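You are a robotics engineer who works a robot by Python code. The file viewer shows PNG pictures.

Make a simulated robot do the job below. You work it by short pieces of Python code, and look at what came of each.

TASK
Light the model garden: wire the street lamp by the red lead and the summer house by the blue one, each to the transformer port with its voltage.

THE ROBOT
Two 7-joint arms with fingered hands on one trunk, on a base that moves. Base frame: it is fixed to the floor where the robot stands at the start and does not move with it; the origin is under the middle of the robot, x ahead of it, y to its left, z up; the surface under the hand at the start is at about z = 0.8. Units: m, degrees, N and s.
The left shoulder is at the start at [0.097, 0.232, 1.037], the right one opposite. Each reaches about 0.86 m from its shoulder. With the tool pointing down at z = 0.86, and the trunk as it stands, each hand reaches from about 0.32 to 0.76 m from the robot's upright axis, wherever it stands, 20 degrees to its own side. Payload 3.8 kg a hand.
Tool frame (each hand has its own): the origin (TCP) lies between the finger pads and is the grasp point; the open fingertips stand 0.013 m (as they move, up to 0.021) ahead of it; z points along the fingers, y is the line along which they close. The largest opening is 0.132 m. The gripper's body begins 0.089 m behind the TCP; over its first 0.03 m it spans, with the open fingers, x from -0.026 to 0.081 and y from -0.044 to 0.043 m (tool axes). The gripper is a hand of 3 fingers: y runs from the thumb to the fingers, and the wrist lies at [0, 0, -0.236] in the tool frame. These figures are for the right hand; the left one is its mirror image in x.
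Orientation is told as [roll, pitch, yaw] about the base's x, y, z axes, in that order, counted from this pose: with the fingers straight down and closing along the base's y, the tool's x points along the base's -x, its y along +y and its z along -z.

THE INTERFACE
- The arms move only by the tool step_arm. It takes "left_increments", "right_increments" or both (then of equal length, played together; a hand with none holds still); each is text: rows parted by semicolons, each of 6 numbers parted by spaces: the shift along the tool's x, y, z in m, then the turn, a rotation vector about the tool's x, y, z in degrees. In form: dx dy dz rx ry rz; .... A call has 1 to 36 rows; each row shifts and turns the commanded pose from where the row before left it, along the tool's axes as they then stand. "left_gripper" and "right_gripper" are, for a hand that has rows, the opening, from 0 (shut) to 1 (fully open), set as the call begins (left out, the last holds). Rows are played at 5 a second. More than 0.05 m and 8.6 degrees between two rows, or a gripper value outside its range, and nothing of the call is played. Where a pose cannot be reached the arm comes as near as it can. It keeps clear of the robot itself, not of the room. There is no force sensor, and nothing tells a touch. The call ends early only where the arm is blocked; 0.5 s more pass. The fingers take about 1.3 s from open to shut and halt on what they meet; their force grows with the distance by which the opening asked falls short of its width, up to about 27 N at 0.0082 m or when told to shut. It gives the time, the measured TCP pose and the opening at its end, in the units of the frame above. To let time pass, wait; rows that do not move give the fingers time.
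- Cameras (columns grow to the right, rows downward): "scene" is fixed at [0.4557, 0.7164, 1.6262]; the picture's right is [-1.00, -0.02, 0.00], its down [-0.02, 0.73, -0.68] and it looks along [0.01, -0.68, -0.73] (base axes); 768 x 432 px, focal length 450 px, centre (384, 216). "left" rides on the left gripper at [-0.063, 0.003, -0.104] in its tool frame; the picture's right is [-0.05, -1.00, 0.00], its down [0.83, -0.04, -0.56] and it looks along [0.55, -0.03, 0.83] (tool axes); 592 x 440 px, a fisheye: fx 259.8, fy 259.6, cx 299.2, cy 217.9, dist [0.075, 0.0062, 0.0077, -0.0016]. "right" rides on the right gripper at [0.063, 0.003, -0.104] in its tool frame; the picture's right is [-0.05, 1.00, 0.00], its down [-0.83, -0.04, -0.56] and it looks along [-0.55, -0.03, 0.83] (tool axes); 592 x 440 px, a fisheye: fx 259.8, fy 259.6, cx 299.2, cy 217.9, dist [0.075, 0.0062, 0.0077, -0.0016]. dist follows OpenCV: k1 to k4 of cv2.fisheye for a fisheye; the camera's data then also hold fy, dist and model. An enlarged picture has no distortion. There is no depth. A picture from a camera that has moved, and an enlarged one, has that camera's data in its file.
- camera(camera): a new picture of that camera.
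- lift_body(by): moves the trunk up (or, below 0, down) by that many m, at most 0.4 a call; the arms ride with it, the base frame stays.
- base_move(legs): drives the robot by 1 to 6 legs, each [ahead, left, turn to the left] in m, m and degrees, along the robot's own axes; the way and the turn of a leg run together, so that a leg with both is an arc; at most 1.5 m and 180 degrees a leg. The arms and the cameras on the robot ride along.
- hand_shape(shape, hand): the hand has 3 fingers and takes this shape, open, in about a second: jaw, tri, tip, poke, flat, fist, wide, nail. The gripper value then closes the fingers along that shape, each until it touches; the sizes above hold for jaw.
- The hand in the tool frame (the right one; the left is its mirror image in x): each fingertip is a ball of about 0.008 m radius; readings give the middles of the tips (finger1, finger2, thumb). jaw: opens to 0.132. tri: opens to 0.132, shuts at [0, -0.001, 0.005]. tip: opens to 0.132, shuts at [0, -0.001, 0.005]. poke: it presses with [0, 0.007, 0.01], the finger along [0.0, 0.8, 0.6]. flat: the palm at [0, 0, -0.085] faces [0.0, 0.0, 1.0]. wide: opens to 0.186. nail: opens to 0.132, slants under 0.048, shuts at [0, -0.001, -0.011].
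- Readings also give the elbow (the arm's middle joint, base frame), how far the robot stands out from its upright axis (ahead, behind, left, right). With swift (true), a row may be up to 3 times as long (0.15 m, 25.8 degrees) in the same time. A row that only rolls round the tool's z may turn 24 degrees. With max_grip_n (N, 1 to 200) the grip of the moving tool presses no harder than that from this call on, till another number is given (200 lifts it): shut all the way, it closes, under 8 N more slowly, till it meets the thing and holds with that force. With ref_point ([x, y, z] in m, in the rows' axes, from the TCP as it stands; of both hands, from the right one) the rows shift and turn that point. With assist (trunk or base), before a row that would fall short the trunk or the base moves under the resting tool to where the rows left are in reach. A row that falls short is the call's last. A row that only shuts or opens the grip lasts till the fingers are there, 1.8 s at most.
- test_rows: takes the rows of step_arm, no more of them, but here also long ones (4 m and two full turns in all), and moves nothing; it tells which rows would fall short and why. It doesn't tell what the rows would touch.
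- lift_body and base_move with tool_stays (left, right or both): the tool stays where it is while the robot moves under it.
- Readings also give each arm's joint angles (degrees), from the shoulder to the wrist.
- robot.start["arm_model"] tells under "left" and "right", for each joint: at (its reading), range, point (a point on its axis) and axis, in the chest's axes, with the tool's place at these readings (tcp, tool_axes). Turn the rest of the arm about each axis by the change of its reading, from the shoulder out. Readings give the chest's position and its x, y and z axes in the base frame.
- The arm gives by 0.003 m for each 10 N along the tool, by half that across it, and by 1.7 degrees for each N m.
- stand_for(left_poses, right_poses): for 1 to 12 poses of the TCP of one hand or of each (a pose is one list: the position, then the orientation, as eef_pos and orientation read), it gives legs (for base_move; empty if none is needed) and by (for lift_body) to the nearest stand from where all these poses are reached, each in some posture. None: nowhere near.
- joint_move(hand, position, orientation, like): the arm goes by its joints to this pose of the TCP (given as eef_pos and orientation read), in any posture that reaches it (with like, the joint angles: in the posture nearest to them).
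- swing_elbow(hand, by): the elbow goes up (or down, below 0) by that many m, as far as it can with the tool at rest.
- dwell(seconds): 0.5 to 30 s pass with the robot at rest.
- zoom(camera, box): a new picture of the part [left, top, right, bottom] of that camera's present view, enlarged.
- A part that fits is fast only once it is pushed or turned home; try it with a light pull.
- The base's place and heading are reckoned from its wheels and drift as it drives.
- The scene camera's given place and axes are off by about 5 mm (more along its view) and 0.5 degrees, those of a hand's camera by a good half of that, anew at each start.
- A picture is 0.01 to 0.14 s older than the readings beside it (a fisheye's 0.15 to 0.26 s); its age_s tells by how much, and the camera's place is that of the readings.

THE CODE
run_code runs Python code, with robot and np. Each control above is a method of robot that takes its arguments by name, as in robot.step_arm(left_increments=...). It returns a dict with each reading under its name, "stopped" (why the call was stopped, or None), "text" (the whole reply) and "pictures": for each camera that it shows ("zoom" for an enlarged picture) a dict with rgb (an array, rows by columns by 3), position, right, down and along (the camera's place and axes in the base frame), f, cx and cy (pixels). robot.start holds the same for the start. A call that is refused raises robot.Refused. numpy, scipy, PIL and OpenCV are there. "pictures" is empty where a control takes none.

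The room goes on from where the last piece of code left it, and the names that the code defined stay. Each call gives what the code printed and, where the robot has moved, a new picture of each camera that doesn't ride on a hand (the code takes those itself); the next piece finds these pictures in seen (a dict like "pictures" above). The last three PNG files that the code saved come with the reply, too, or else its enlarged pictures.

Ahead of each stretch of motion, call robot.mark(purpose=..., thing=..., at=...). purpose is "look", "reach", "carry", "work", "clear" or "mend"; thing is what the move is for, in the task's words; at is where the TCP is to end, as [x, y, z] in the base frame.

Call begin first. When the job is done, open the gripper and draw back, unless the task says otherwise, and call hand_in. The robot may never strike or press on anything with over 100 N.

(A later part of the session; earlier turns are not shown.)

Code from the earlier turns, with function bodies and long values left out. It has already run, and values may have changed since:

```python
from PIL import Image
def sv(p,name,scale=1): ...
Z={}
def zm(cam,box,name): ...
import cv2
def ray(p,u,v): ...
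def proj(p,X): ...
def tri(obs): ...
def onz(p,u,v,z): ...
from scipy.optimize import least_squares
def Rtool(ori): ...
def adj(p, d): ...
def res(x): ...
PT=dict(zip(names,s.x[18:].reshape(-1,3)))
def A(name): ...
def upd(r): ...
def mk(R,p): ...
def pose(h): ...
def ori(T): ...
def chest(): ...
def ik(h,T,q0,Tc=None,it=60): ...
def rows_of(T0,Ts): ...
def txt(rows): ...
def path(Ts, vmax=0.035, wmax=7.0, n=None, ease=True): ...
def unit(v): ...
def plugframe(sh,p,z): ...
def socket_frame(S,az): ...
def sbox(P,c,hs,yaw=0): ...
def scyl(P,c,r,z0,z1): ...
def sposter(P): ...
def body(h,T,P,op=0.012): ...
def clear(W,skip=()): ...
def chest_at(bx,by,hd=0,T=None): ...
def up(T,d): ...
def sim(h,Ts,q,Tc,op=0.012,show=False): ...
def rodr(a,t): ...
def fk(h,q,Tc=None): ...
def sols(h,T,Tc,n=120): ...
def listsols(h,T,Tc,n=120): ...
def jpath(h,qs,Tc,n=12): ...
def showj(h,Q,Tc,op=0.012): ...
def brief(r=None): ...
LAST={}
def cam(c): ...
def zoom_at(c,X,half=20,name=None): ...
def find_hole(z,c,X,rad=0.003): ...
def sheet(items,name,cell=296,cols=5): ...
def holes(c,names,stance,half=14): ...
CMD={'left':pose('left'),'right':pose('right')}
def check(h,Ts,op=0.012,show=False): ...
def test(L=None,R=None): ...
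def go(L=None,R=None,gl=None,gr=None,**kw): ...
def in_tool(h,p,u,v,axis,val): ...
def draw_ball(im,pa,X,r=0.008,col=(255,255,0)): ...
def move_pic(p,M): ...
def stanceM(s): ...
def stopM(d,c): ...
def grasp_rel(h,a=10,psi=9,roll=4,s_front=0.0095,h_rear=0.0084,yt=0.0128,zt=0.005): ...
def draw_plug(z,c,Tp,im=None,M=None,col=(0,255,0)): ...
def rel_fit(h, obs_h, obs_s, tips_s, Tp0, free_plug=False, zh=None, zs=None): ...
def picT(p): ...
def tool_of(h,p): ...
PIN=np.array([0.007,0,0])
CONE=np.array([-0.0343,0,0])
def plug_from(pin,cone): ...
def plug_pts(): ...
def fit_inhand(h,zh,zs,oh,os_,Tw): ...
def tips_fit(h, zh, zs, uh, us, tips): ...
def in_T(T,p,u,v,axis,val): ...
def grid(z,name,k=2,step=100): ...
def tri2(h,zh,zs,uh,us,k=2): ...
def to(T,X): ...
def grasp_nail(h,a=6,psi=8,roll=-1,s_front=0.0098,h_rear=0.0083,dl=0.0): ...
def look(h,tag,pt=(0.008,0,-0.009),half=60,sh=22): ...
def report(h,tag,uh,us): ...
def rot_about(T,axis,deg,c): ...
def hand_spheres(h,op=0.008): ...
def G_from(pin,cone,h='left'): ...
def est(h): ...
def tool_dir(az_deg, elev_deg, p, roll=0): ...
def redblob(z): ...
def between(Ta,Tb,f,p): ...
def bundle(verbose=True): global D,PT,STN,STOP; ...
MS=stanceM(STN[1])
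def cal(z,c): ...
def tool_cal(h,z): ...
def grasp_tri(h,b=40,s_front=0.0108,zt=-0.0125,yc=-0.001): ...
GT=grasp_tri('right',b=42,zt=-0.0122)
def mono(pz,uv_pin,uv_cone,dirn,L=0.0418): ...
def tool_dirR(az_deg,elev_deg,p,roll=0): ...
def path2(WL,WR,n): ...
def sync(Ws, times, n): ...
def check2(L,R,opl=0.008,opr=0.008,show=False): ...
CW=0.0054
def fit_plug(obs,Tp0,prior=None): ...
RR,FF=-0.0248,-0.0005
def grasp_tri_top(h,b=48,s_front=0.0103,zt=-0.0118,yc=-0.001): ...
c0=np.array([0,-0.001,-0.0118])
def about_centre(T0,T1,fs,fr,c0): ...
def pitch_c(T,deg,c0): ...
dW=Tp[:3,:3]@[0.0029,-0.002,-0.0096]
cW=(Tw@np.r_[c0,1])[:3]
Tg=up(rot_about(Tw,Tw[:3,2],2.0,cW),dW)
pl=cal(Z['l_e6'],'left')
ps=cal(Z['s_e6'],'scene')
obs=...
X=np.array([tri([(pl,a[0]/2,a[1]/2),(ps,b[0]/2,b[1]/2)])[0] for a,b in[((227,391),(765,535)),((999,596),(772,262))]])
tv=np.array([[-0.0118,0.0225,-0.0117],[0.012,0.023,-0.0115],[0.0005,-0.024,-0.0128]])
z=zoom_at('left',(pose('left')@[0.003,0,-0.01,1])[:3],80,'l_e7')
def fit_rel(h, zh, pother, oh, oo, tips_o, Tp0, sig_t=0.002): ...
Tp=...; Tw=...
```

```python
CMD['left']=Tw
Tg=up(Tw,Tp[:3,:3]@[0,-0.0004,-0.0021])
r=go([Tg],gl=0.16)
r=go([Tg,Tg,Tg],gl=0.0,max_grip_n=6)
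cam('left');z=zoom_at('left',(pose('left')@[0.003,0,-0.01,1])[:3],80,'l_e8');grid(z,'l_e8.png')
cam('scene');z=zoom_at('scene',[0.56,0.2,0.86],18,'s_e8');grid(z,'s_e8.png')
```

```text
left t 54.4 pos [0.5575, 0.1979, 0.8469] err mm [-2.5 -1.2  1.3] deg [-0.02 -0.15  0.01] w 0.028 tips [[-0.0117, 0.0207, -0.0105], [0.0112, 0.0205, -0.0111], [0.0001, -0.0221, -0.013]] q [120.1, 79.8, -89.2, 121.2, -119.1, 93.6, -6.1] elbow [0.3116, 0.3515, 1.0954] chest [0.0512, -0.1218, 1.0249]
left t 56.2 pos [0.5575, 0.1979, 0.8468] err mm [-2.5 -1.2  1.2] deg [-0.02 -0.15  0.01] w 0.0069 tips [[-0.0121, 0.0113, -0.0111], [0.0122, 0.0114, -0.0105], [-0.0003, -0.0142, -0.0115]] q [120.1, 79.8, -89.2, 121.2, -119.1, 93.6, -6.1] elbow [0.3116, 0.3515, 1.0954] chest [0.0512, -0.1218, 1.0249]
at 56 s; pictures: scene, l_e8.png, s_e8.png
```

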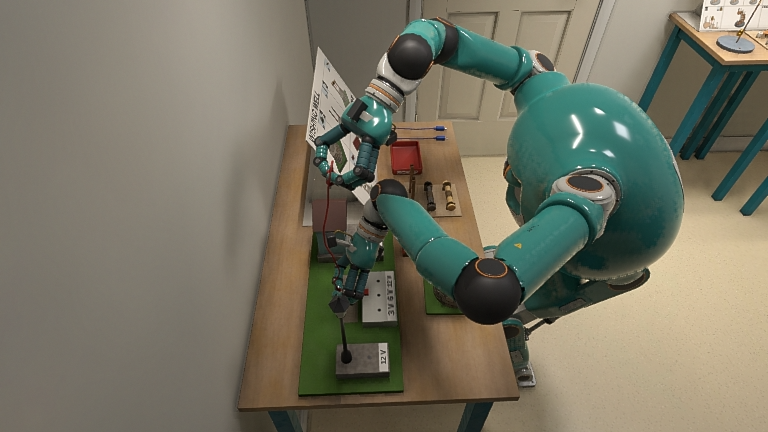

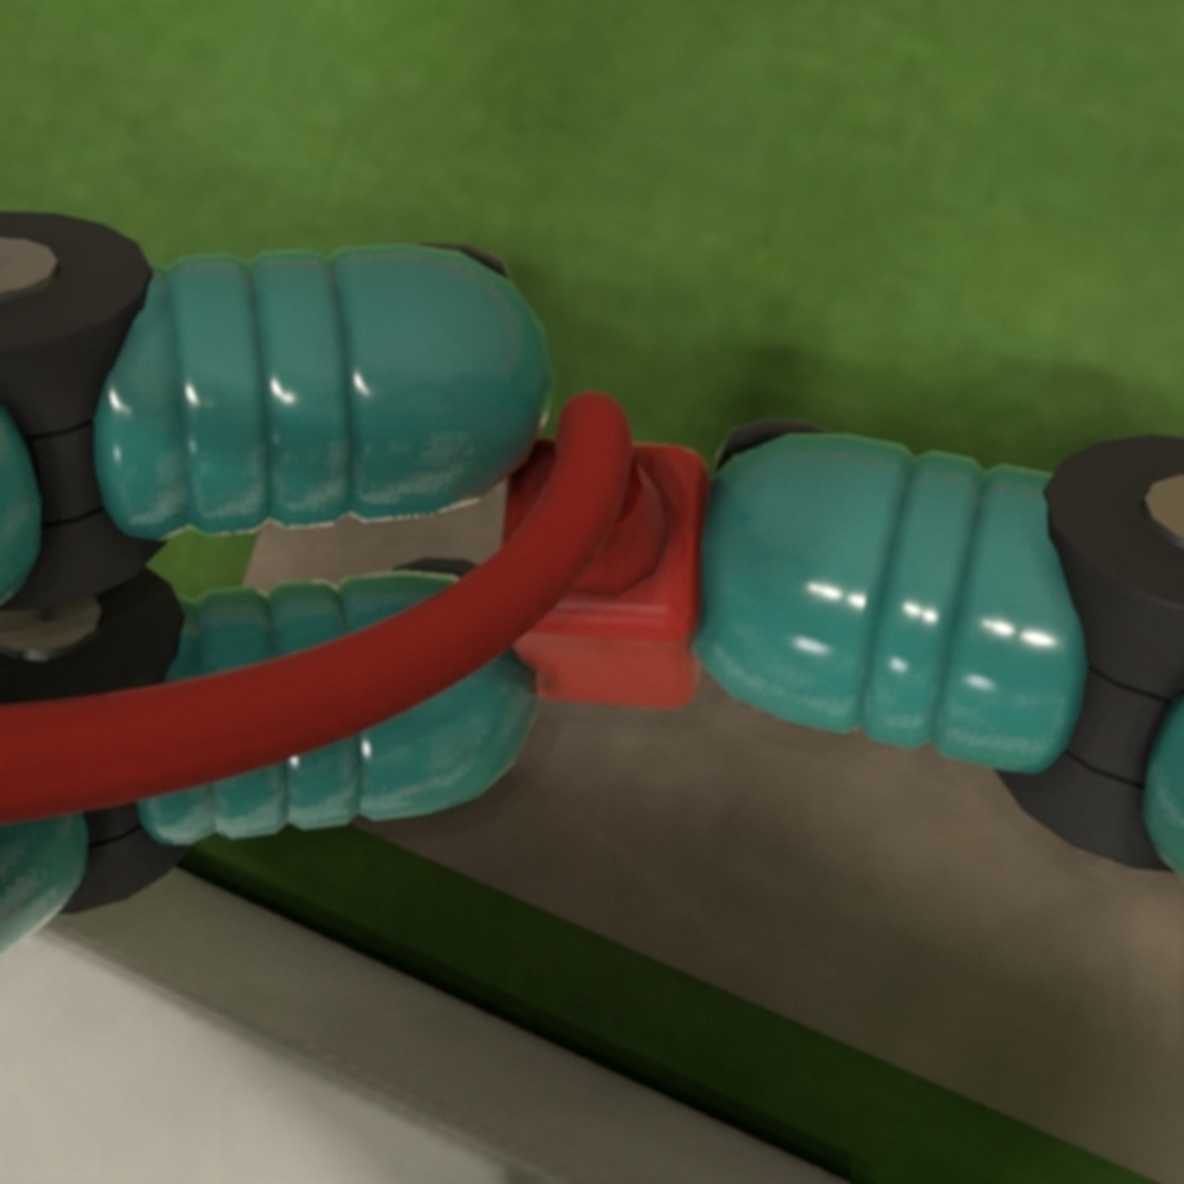

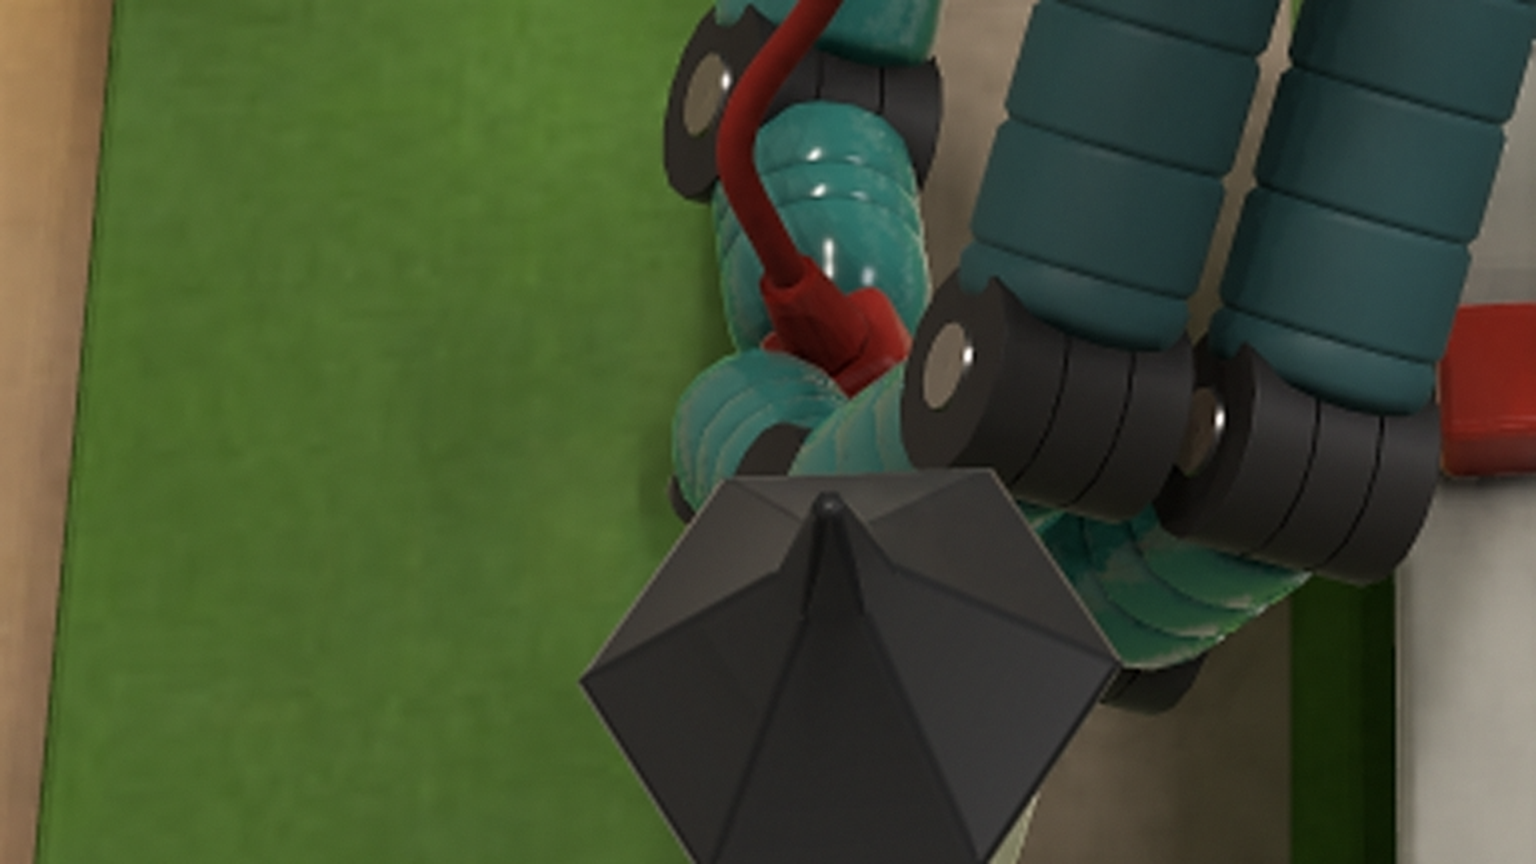

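```python
ps=cal(Z['s_e8'],'scene');tvc=np.array([[-0.0118,0.0112,-0.0117],[0.012,0.0114,-0.0115],[0.0003,-0.0145,-0.0125]])
oh=[([RR,-CW,CW],704,456,3),([RR,-CW,-CW],690,632,3),([FF,-CW,-CW],690,700,3),([RR,CW,CW],512,446,6)]
oo=[(CONE,789,273,3),([RR,-CW,-CW],880,295,4),([RR,-CW,CW],768,346,5)]
Tw,Tp=fit_rel('left',Z['l_e8'],ps,oh,oo,[(tvc[0],760,435,6),(tvc[2],826,290,6)],Tp)
print(to(Tp,tvc@Tw[:3,:3].T+Tw[:3,3])*[-1000,1000,1000],'b',np.degrees(np.arccos(Tp[:3,0]@Tw[:3,2])))
GL1=np.linalg.inv(Tp)@Tw;CMD['left']=Tw
zr=Z['r_e2'];Tr=tool_cal('right',zr);pr=cal(zr,'right')
obs=[(pr,PIN,581,406,2),(pr,CONE,615,853,2),(pr,[FF,-CW,-CW],527,468,2),(pr,[FF,CW,-CW],648,461,2),(pr,[RR,-CW,-CW],544,740,2),(pr,[RR,CW,-CW],671,729,2)]
P0=Tr@np.linalg.inv(GT)
Tp=fit_plug(obs,P0,prior=lambda T:[(np.degrees(np.arccos(T[:3,0]@Tr[:3,2]))-42)/3,(to(T,(Tr@[0,0,-0.0122,1])[:3])[2]-0.0)/0.001])
GR1=np.linalg.inv(Tp)@Tr;print(GR1,np.degrees(np.arccos(Tp[:3,0]@Tr[:3,2])))
SL=socket_frame(PT['lamp'],162)@GL1;S12=socket_frame(PT['12V'],203)@GR1;print(SL[:3,3],SL[:3,2],S12[:3,3],S12[:3,2])
CMD['right']=est('right')
WL=[CMD['left'],tool_dir(15,42,[0.538,0.222,0.872],3),tool_dir(-8,38,[0.492,0.27,0.892],0),between(SL,SL,0,SL[:3,3]+[-0.012,-0.015,0.038]),up(SL,0.02)]
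WR=[CMD['right'],between(CMD['right'],S12,0.1,[0.562,0.162,1.118]),between(CMD['right'],S12,0.45,[0.545,0.15,1.025]),between(CMD['right'],S12,0.9,[0.503,0.15,0.925]),up(S12,0.02)]
L,R=sync([WL,WR],[0,1.2,2.1,3,3.8],21)
check2(L,R,show=True);test(L+[SL],R+[S12])
```

```text
res [-0.4 -0.   0.2  0.1 -0.4 -0.1  0.9 -0.   0.5  1.  -0.3 -1.2 -0.4 -0.4  0.3 -0.1 -0.1  0.2  0.4  0.2 -0.1  0.1  0.1 -0.1] tool off [ 0.8789  0.4955 -0.1839]
[[ 30.5728  11.8617   7.1879]
 [ 12.4872  12.8733  -8.2525]
 [ 19.9786 -13.4018  -0.3657]] b 49.37529356980385
res [ 0.1  0.5  0.   0.4 -0.3 -0.5  0.1 -0.7 -0.2 -0.1  0.3  0.3  0.1 -0.7]
[[ 0.6734 -0.0385  0.7382 -0.0091]
 [-0.0247  0.9969  0.0744  0.0014]
 [-0.7388 -0.0683  0.6704  0.0075]
 [ 0.      0.      0.      1.    ]] 42.41800110094928
[0.497  0.325  0.8509] [ 0.7423 -0.1581 -0.6511] [0.4823 0.1552 0.8469] [ 0.588   0.3305 -0.7382]
[0.559 0.199 0.848] [ 120.   80.  -89.  121. -120.   93.   -6.] [0.555 0.171 1.143] [151.  15. -67.  58.  81. -66. -52.] 0.073 0.296
[0.558 0.2   0.85 ] [ 120.   82.  -89.  123. -121.   92.   -6.] [0.556 0.171 1.143] [151.  15. -67.  57.  81. -66. -52.] 0.075 0.295
[0.557 0.202 0.853] [ 119.   85.  -88.  126. -123.   89.   -5.] [0.558 0.17  1.143] [151.  15. -67.  57.  81. -67. -52.] 0.078 0.292
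[0.555 0.205 0.857] [ 118.   88.  -88.  129. -125.   85.   -4.] [0.56  0.169 1.142] [151.  15. -68.  57.  81. -67. -52.] 0.084 0.287
[0.552 0.208 0.861] [ 117.   92.  -88.  132. -128.   81.   -4.] [0.561 0.167 1.139] [150.  15. -68.  57.  81. -67. -52.] 0.093 0.28
[0.547 0.213 0.866] [ 116.   97.  -88.  135. -131.   76.   -3.] [0.562 0.165 1.132] [150.  16. -68.  59.  80. -66. -51.] 0.103 0.271
[0.54  0.22  0.871] [ 115.  102.  -88.  138. -135.   70.   -2.] [0.562 0.163 1.121] [149.  16. -69.  61.  79. -66. -49.] 0.106 0.257
[0.53  0.229 0.876] [ 114.  108.  -88.  140. -136.   62.   -6.] [0.561 0.16  1.105] [148.  17. -70.  64.  78. -66. -45.] 0.096 0.241
[0.518 0.24  0.882] [ 113.  116.  -89.  141. -135.   53.  -13.] [0.559 0.156 1.085] [147.  18. -71.  67.  76. -66. -41.] 0.09 0.223
[0.506 0.252 0.887] [ 112.  122.  -90.  141. -133.   43.  -21.] [0.554 0.153 1.061] [145.  18. -73.  71.  74. -66. -36.] 0.09 0.207
[0.496 0.265 0.891] [ 110.  128.  -90.  139. -127.   33.  -32.] [0.548 0.151 1.036] [144.  18. -75.  74.  72. -66. -31.] 0.094 0.192
[0.488 0.276 0.893] [ 107.  131.  -89.  137. -119.   26.  -43.] [0.54  0.149 1.011] [143.  18. -76.  78.  70. -67. -26.] 0.097 0.181
[0.484 0.287 0.894] [ 104.  133.  -87.  136. -111.   24.  -53.] [0.53  0.149 0.985] [142.  17. -78.  80.  68. -68. -21.] 0.097 0.172
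[0.483 0.297 0.893] [ 101.  134.  -86.  134. -104.   21.  -63.] [0.519 0.149 0.961] [141.  16. -79.  82.  66. -69. -16.] 0.088 0.167
[0.484 0.305 0.891] [100. 134. -85. 131. -96.  20. -72.] [0.509 0.149 0.939] [140.  14. -81.  83.  65. -70. -11.] 0.083 0.165
[0.486 0.312 0.888] [ 99. 133. -86. 130. -91.  20. -79.] [0.5   0.15  0.919] [139.  13. -82.  84.  63. -71.  -8.] 0.08 0.165
[0.489 0.317 0.884] [ 99. 133. -86. 129. -90.  19. -81.] [0.494 0.152 0.902] [138.  12. -83.  85.  62. -71.  -5.] 0.077 0.166
[0.492 0.321 0.879] [ 99. 132. -87. 128. -90.  18. -81.] [0.488 0.153 0.887] [137.  11. -84.  85.  61. -71.  -3.] 0.075 0.168
[0.495 0.323 0.874] [ 99. 131. -88. 127. -90.  17. -82.] [0.485 0.154 0.876] [136.  10. -85.  85.  60. -71.  -2.] 0.075 0.169
[0.496 0.324 0.872] [ 99. 131. -88. 126. -90.  17. -82.] [0.483 0.155 0.869] [136.   9. -85.  85.  59. -71.  -1.] 0.075 0.17
[0.497 0.325 0.871] [ 99. 131. -88. 126. -90.  17. -82.] [0.482 0.155 0.867] [136.   9. -85.  85.  59. -71.  -1.] 0.075 0.17
min gap between arms 0.073 TCP distance max 0.296
left n 21 sim [ 99. 131. -88. 126. -90.  17. -82.] 0.0001 [0.0507 0.4122 1.1412] {'fing': ('post', 0.019), 'hand': ('house', 0.026), 'arm': ('house', 0.073)}
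  step max 0.018 5.1
right n 21 sim [136.   9. -85.  85.  59. -71.  -1.] 0.0001 [ 0.3847 -0.2148  1.0917] {'fing': ('house', 0.021), 'hand': ('well', 0.034), 'arm': ('posts', 0.117)}
  step max 0.027 2.1
['every row is in reach']
at 56 s; pictures: scene
```

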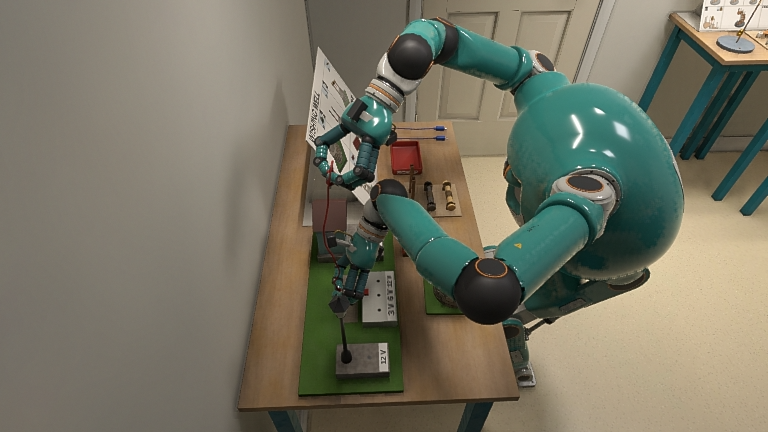

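```python
import inspect
print(len(L),len(R))
print(np.round(L[-1],4)); print(np.round(R[-1],4))
print(np.round(GL1,4)); print(np.round(GR1,4))
for a,b in zip(L,R):
    pl=a@np.linalg.inv(GL1); pr=b@np.linalg.inv(GR1)
    print(np.round(pl[:3,3],3),np.round(pl[:3,0],2),np.round(pr[:3,3],3),np.round(pr[:3,0],2), round(np.linalg.norm(pl[:3,3]-pr[:3,3]),3))
print(PIN,CONE,CW)
```

```text
21 21
[[-0.6124  0.2719  0.7423  0.497 ]
 [ 0.2342  0.9593 -0.1581  0.325 ]
 [-0.7551  0.077  -0.6511  0.8709]
 [ 0.      0.      0.      1.    ]]
[[-0.6705 -0.4524  0.588   0.4823]
 [-0.3114  0.891   0.3305  0.1552]
 [-0.6734  0.0385 -0.7382  0.8669]
 [ 0.      0.      0.      1.    ]]
[[ 0.7551 -0.077   0.6511 -0.0132]
 [ 0.0335  0.9963  0.079   0.002 ]
 [-0.6548 -0.0379  0.7549  0.0087]
 [ 0.      0.      0.      1.    ]]
[[ 0.6734 -0.0385  0.7382 -0.0091]
 [-0.0247  0.9969  0.0744  0.0014]
 [-0.7388 -0.0683  0.6704  0.0075]
 [ 0.      0.      0.      1.    ]]
[0.547 0.196 0.838] [-0.31  0.14 -0.94] [0.551 0.166 1.133] [ 0.14  0.08 -0.99] 0.297
[0.547 0.197 0.839] [-0.29  0.13 -0.95] [0.552 0.166 1.133] [ 0.14  0.08 -0.99] 0.296
[0.547 0.199 0.842] [-0.24  0.1  -0.96] [0.554 0.165 1.133] [ 0.13  0.07 -0.99] 0.294
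[0.545 0.201 0.845] [-0.19  0.07 -0.98] [0.556 0.163 1.132] [ 0.13  0.07 -0.99] 0.289
[0.543 0.205 0.849] [-0.13  0.04 -0.99] [0.558 0.162 1.129] [ 0.13  0.07 -0.99] 0.283
[0.538 0.209 0.853] [-0.08  0.   -1.  ] [0.558 0.16  1.122] [ 0.13  0.07 -0.99] 0.274
[0.531 0.216 0.858] [-0.02 -0.03 -1.  ] [0.558 0.157 1.111] [ 0.13  0.07 -0.99] 0.261
[0.521 0.226 0.863] [-0.   -0.05 -1.  ] [0.557 0.154 1.095] [ 0.12  0.06 -0.99] 0.245
[0.509 0.237 0.869] [ 0.01 -0.06 -1.  ] [0.554 0.151 1.075] [ 0.11  0.05 -0.99] 0.228
[0.498 0.25  0.874] [ 0.02 -0.07 -1.  ] [0.55  0.148 1.052] [ 0.09  0.05 -0.99] 0.212
[0.487 0.263 0.877] [ 0.03 -0.08 -1.  ] [0.544 0.146 1.027] [ 0.08  0.04 -1.  ] 0.198
[0.48  0.275 0.88 ] [ 0.03 -0.07 -1.  ] [0.535 0.144 1.001] [ 0.07  0.03 -1.  ] 0.187
[0.476 0.287 0.881] [ 0.02 -0.05 -1.  ] [0.525 0.144 0.976] [ 0.06  0.02 -1.  ] 0.179
[0.474 0.297 0.88 ] [ 0.01 -0.03 -1.  ] [0.514 0.144 0.952] [ 0.04  0.02 -1.  ] 0.173
[0.475 0.306 0.878] [ 0.01 -0.01 -1.  ] [0.503 0.145 0.929] [ 0.03  0.01 -1.  ] 0.171
[0.477 0.313 0.875] [ 0. -0. -1.] [0.494 0.146 0.91 ] [ 0.01  0.01 -1.  ] 0.171
[0.48  0.318 0.87 ] [ 0. -0. -1.] [0.488 0.147 0.893] [ 0.01  0.   -1.  ] 0.172
[0.483 0.321 0.865] [-0. -0. -1.] [0.482 0.149 0.878] [ 0.01  0.   -1.  ] 0.173
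[0.486 0.324 0.861] [-0. -0. -1.] [0.479 0.15  0.867] [ 0.  0. -1.] 0.174
[0.487 0.325 0.859] [-0. -0. -1.] [0.477 0.151 0.86 ] [ 0.  0. -1.] 0.175
[0.488 0.326 0.858] [-0. -0. -1.] [0.476 0.151 0.858] [-0.  0. -1.] 0.175
[0.007 0.    0.   ] [-0.0343  0.      0.    ] 0.0054
at 56 s; pictures: none, as the robot has not moved
```

```python
robot.mark(purpose='carry',thing='red lead plugs to the street lamp socket and the 12 V port',at=[float(x) for x in L[-1][:3,3]])
r=go(L,R)
cam('left');cam('right');cam('scene')
Image.fromarray(LAST['left']['rgb']).save('l.png');Image.fromarray(LAST['right']['rgb']).save('r.png')
z=zoom_at('scene',[0.485,0.24,0.88],70,'s_ov');
```

```text
left t 60.8 pos [0.4972, 0.3259, 0.869] err mm [ 0.2  0.9 -1.9] deg [-0.4  -0.24 -0.11] w 0.0069 tips [[-0.0122, 0.0105, -0.0111], [0.0129, 0.0103, -0.0106], [-0.0003, -0.0142, -0.0115]] q [98.0, 130.7, -88.2, 126.0, -88.8, 15.9, -83.2] elbow [0.0497, 0.4131, 1.1404] chest [0.0513, -0.1218, 1.0241]
right t 60.8 pos [0.4798, 0.1541, 0.8657] err mm [-2.5 -1.1 -1.2] deg [-0.09 -0.12 -0.23] w 0.0079 tips [[0.0117, 0.0116, -0.0108], [-0.0124, 0.0111, -0.0114], [0.0009, -0.0134, -0.0122]] q [135.8, 8.7, -85.2, 85.2, 58.8, -71.9, -0.7] elbow [0.3855, -0.2179, 1.0895] chest [0.0513, -0.1218, 1.0241]
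at 61 s; pictures: scene, l.png, r.png, s_ov.png
```

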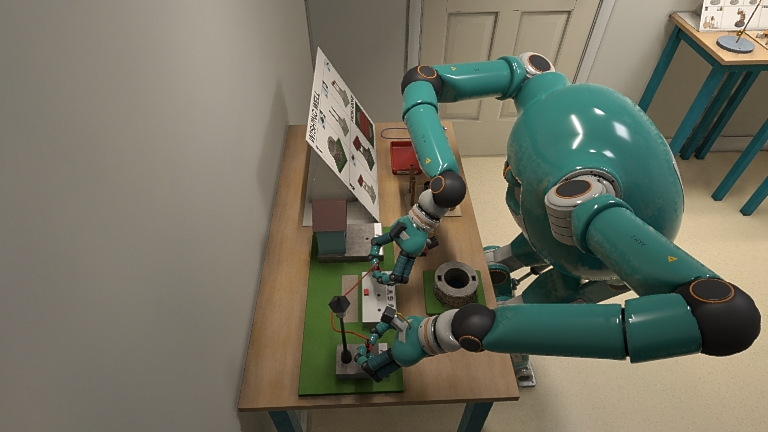

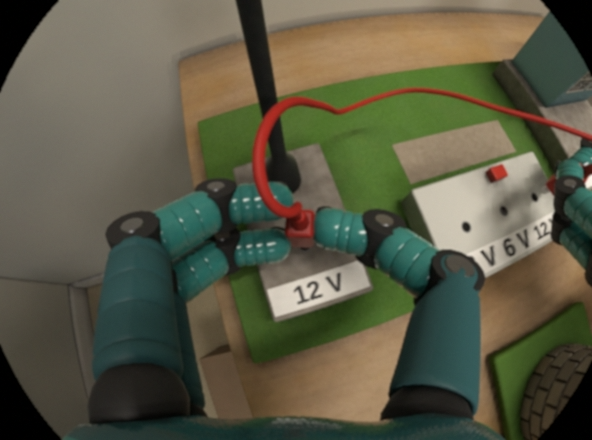

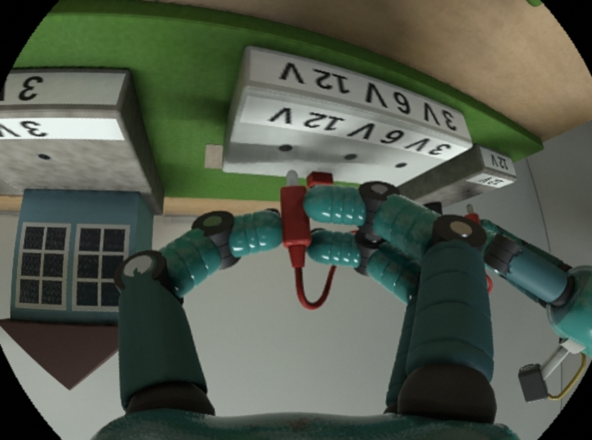

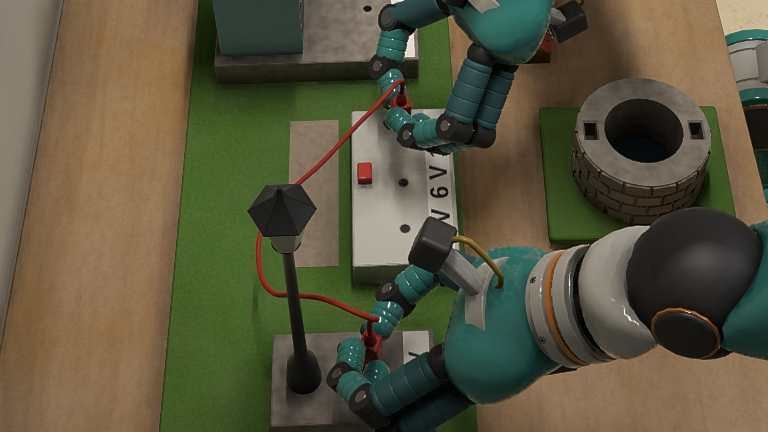

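```python
Xl=PT['lamp']+np.array([0,0,0.02])
z1=zoom_at('left',Xl+[0,0,0.005],40,'l_a');grid(z1,'l_a.png')
z2=zoom_at('right',Xl-[0,0,0.008],30,'rl_a');grid(z2,'rl_a.png')
z3=zoom_at('scene',Xl,22,'sl_a');grid(z3,'sl_a.png')
for z in (z1,z2,z3): print(z['rgb'].shape,z['f'],z['position'])
```

```text
(592, 592, 3) 1886.1 [0.4597 0.329  0.9839]
(592, 592, 3) 1764.9 [0.3772 0.1039 0.9008]
(432, 768, 3) 4414.0 [0.4557 0.7164 1.6262]
at 61 s; pictures: l_a.png, rl_a.png, sl_a.png
```

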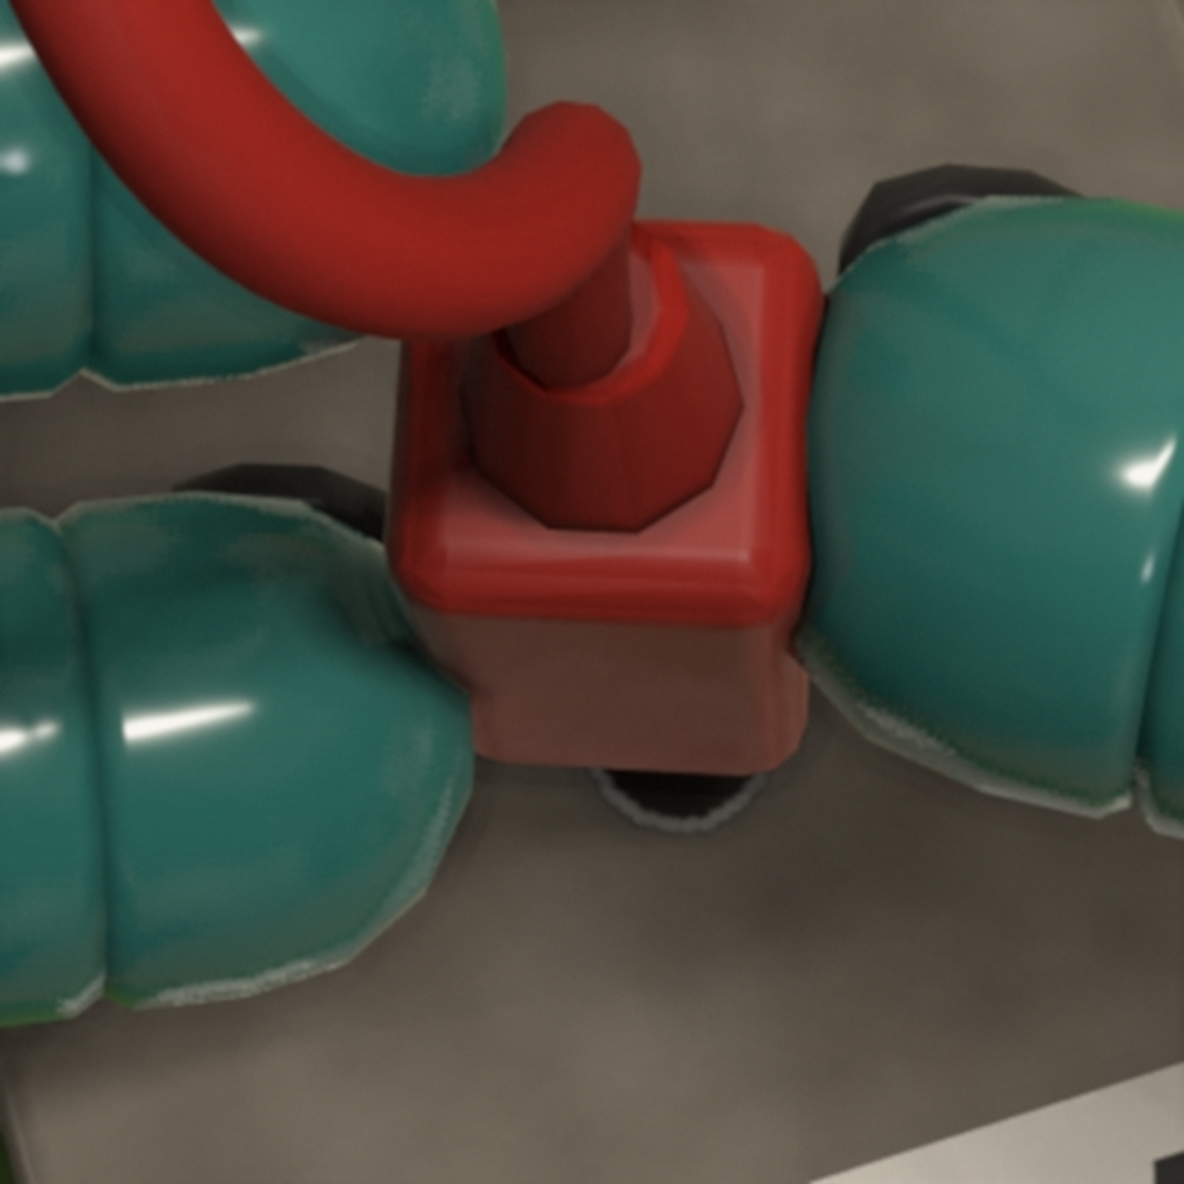

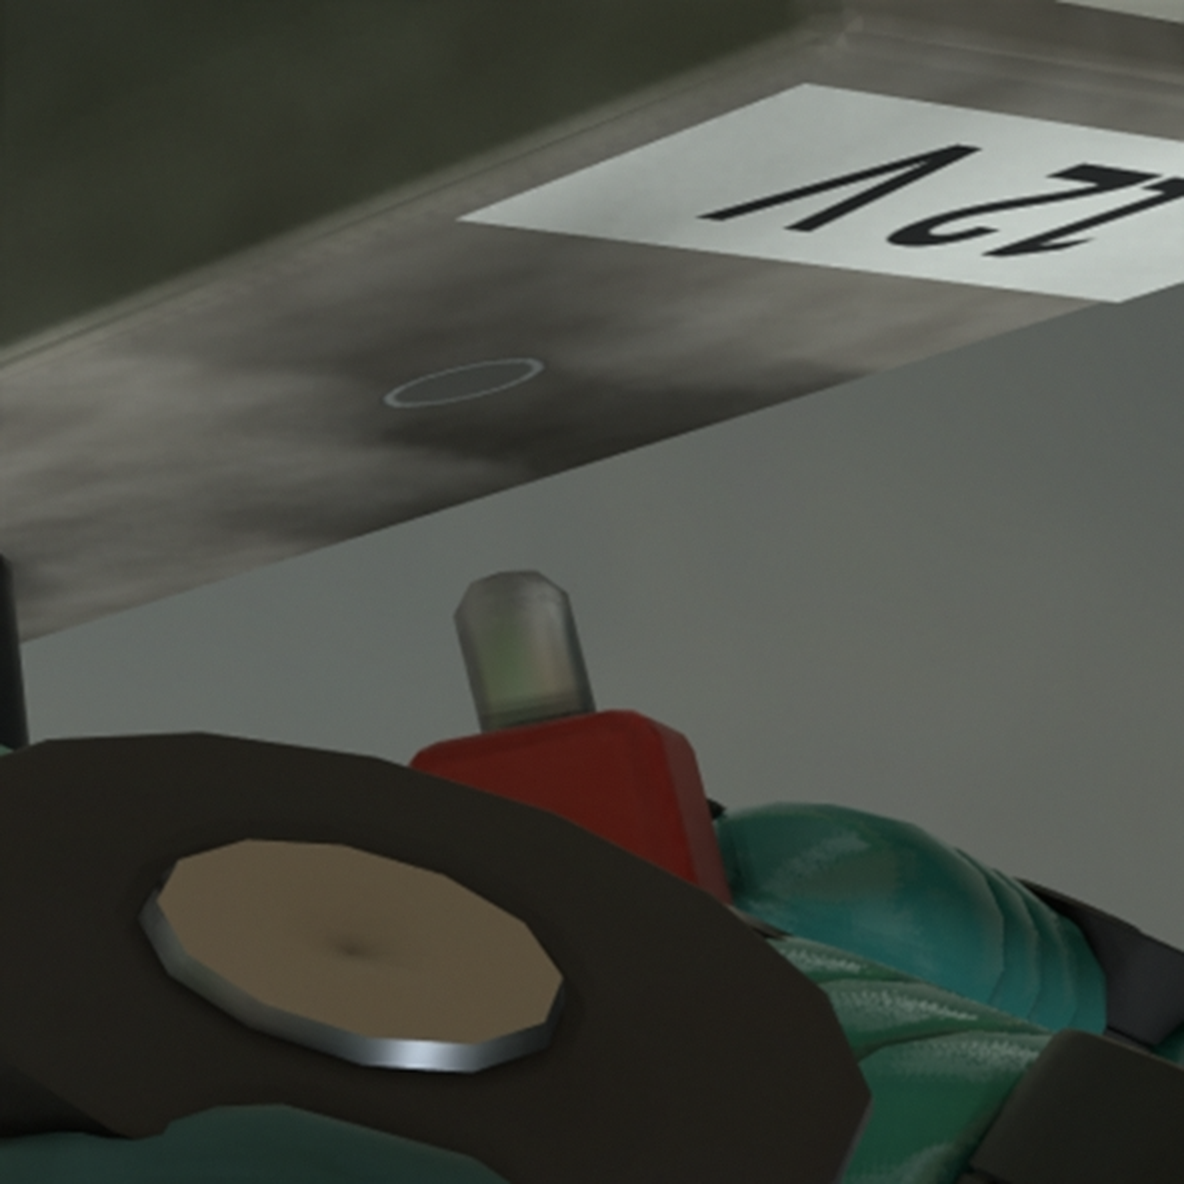

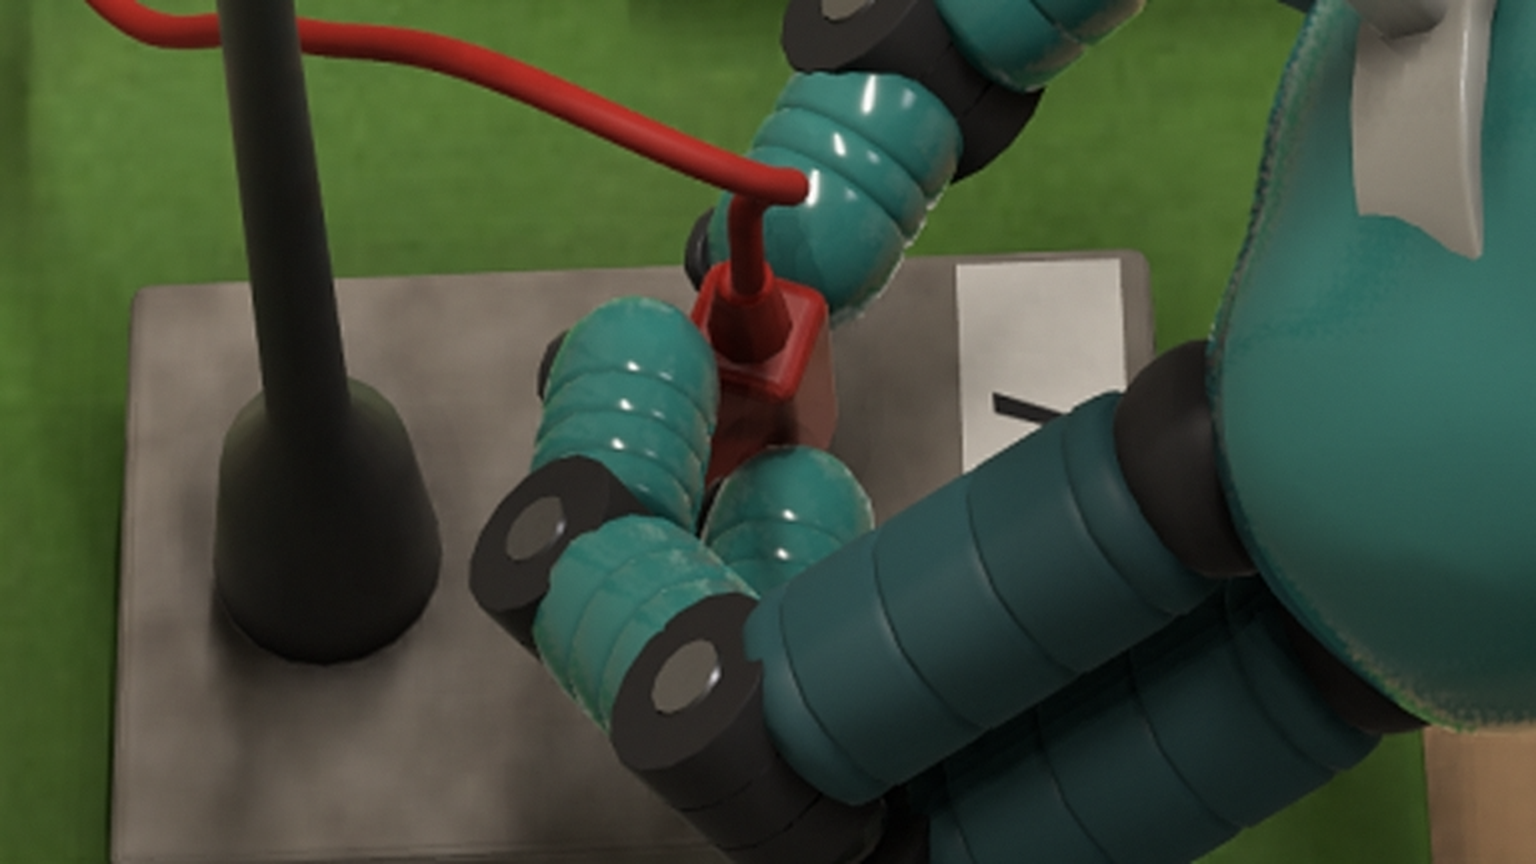

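```python
Tp=tool_cal('left',Z['l_a'])@np.linalg.inv(GL1)
print(np.round(Tp,4))
for n,c in(('l_a','left'),('rl_a','right'),('sl_a','scene')):
    p=cal(Z[n],c)
    print(n,'hole',(proj(p,PT['lamp'])*2).round(0),'pin',(proj(p,(Tp@np.r_[PIN,1])[:3])*2).round(0),'sh',(proj(p,Tp[:3,3])*2).round(0),'cone',(proj(p,(Tp@np.r_[CONE,1])[:3])*2).round(0))
    im=draw_plug(Z[n],c,Tp,M=MS)
    cv2.circle(im,tuple(int(round(v)) for v in proj(p,PT['lamp'])),3,(255,255,0),-1)
    grid({'rgb':im},n+'_d.png')
```

```text
[[ 0.0049  0.3087  0.9511  0.489 ]
 [-0.0059  0.9512 -0.3087  0.3249]
 [-1.     -0.0041  0.0065  0.855 ]
 [ 0.      0.      0.      1.    ]]
l_a hole [624. 714.] pin [633. 633.] sh [628. 595.] cone [591. 330.]
rl_a hole [487. 409.] pin [506. 582.] sh [539. 699.] cone [ 706. 1303.]
sl_a hole [776. 539.] pin [764. 480.] sh [762. 445.] cone [754. 269.]
at 61 s; pictures: l_a_d.png, rl_a_d.png, sl_a_d.png
```

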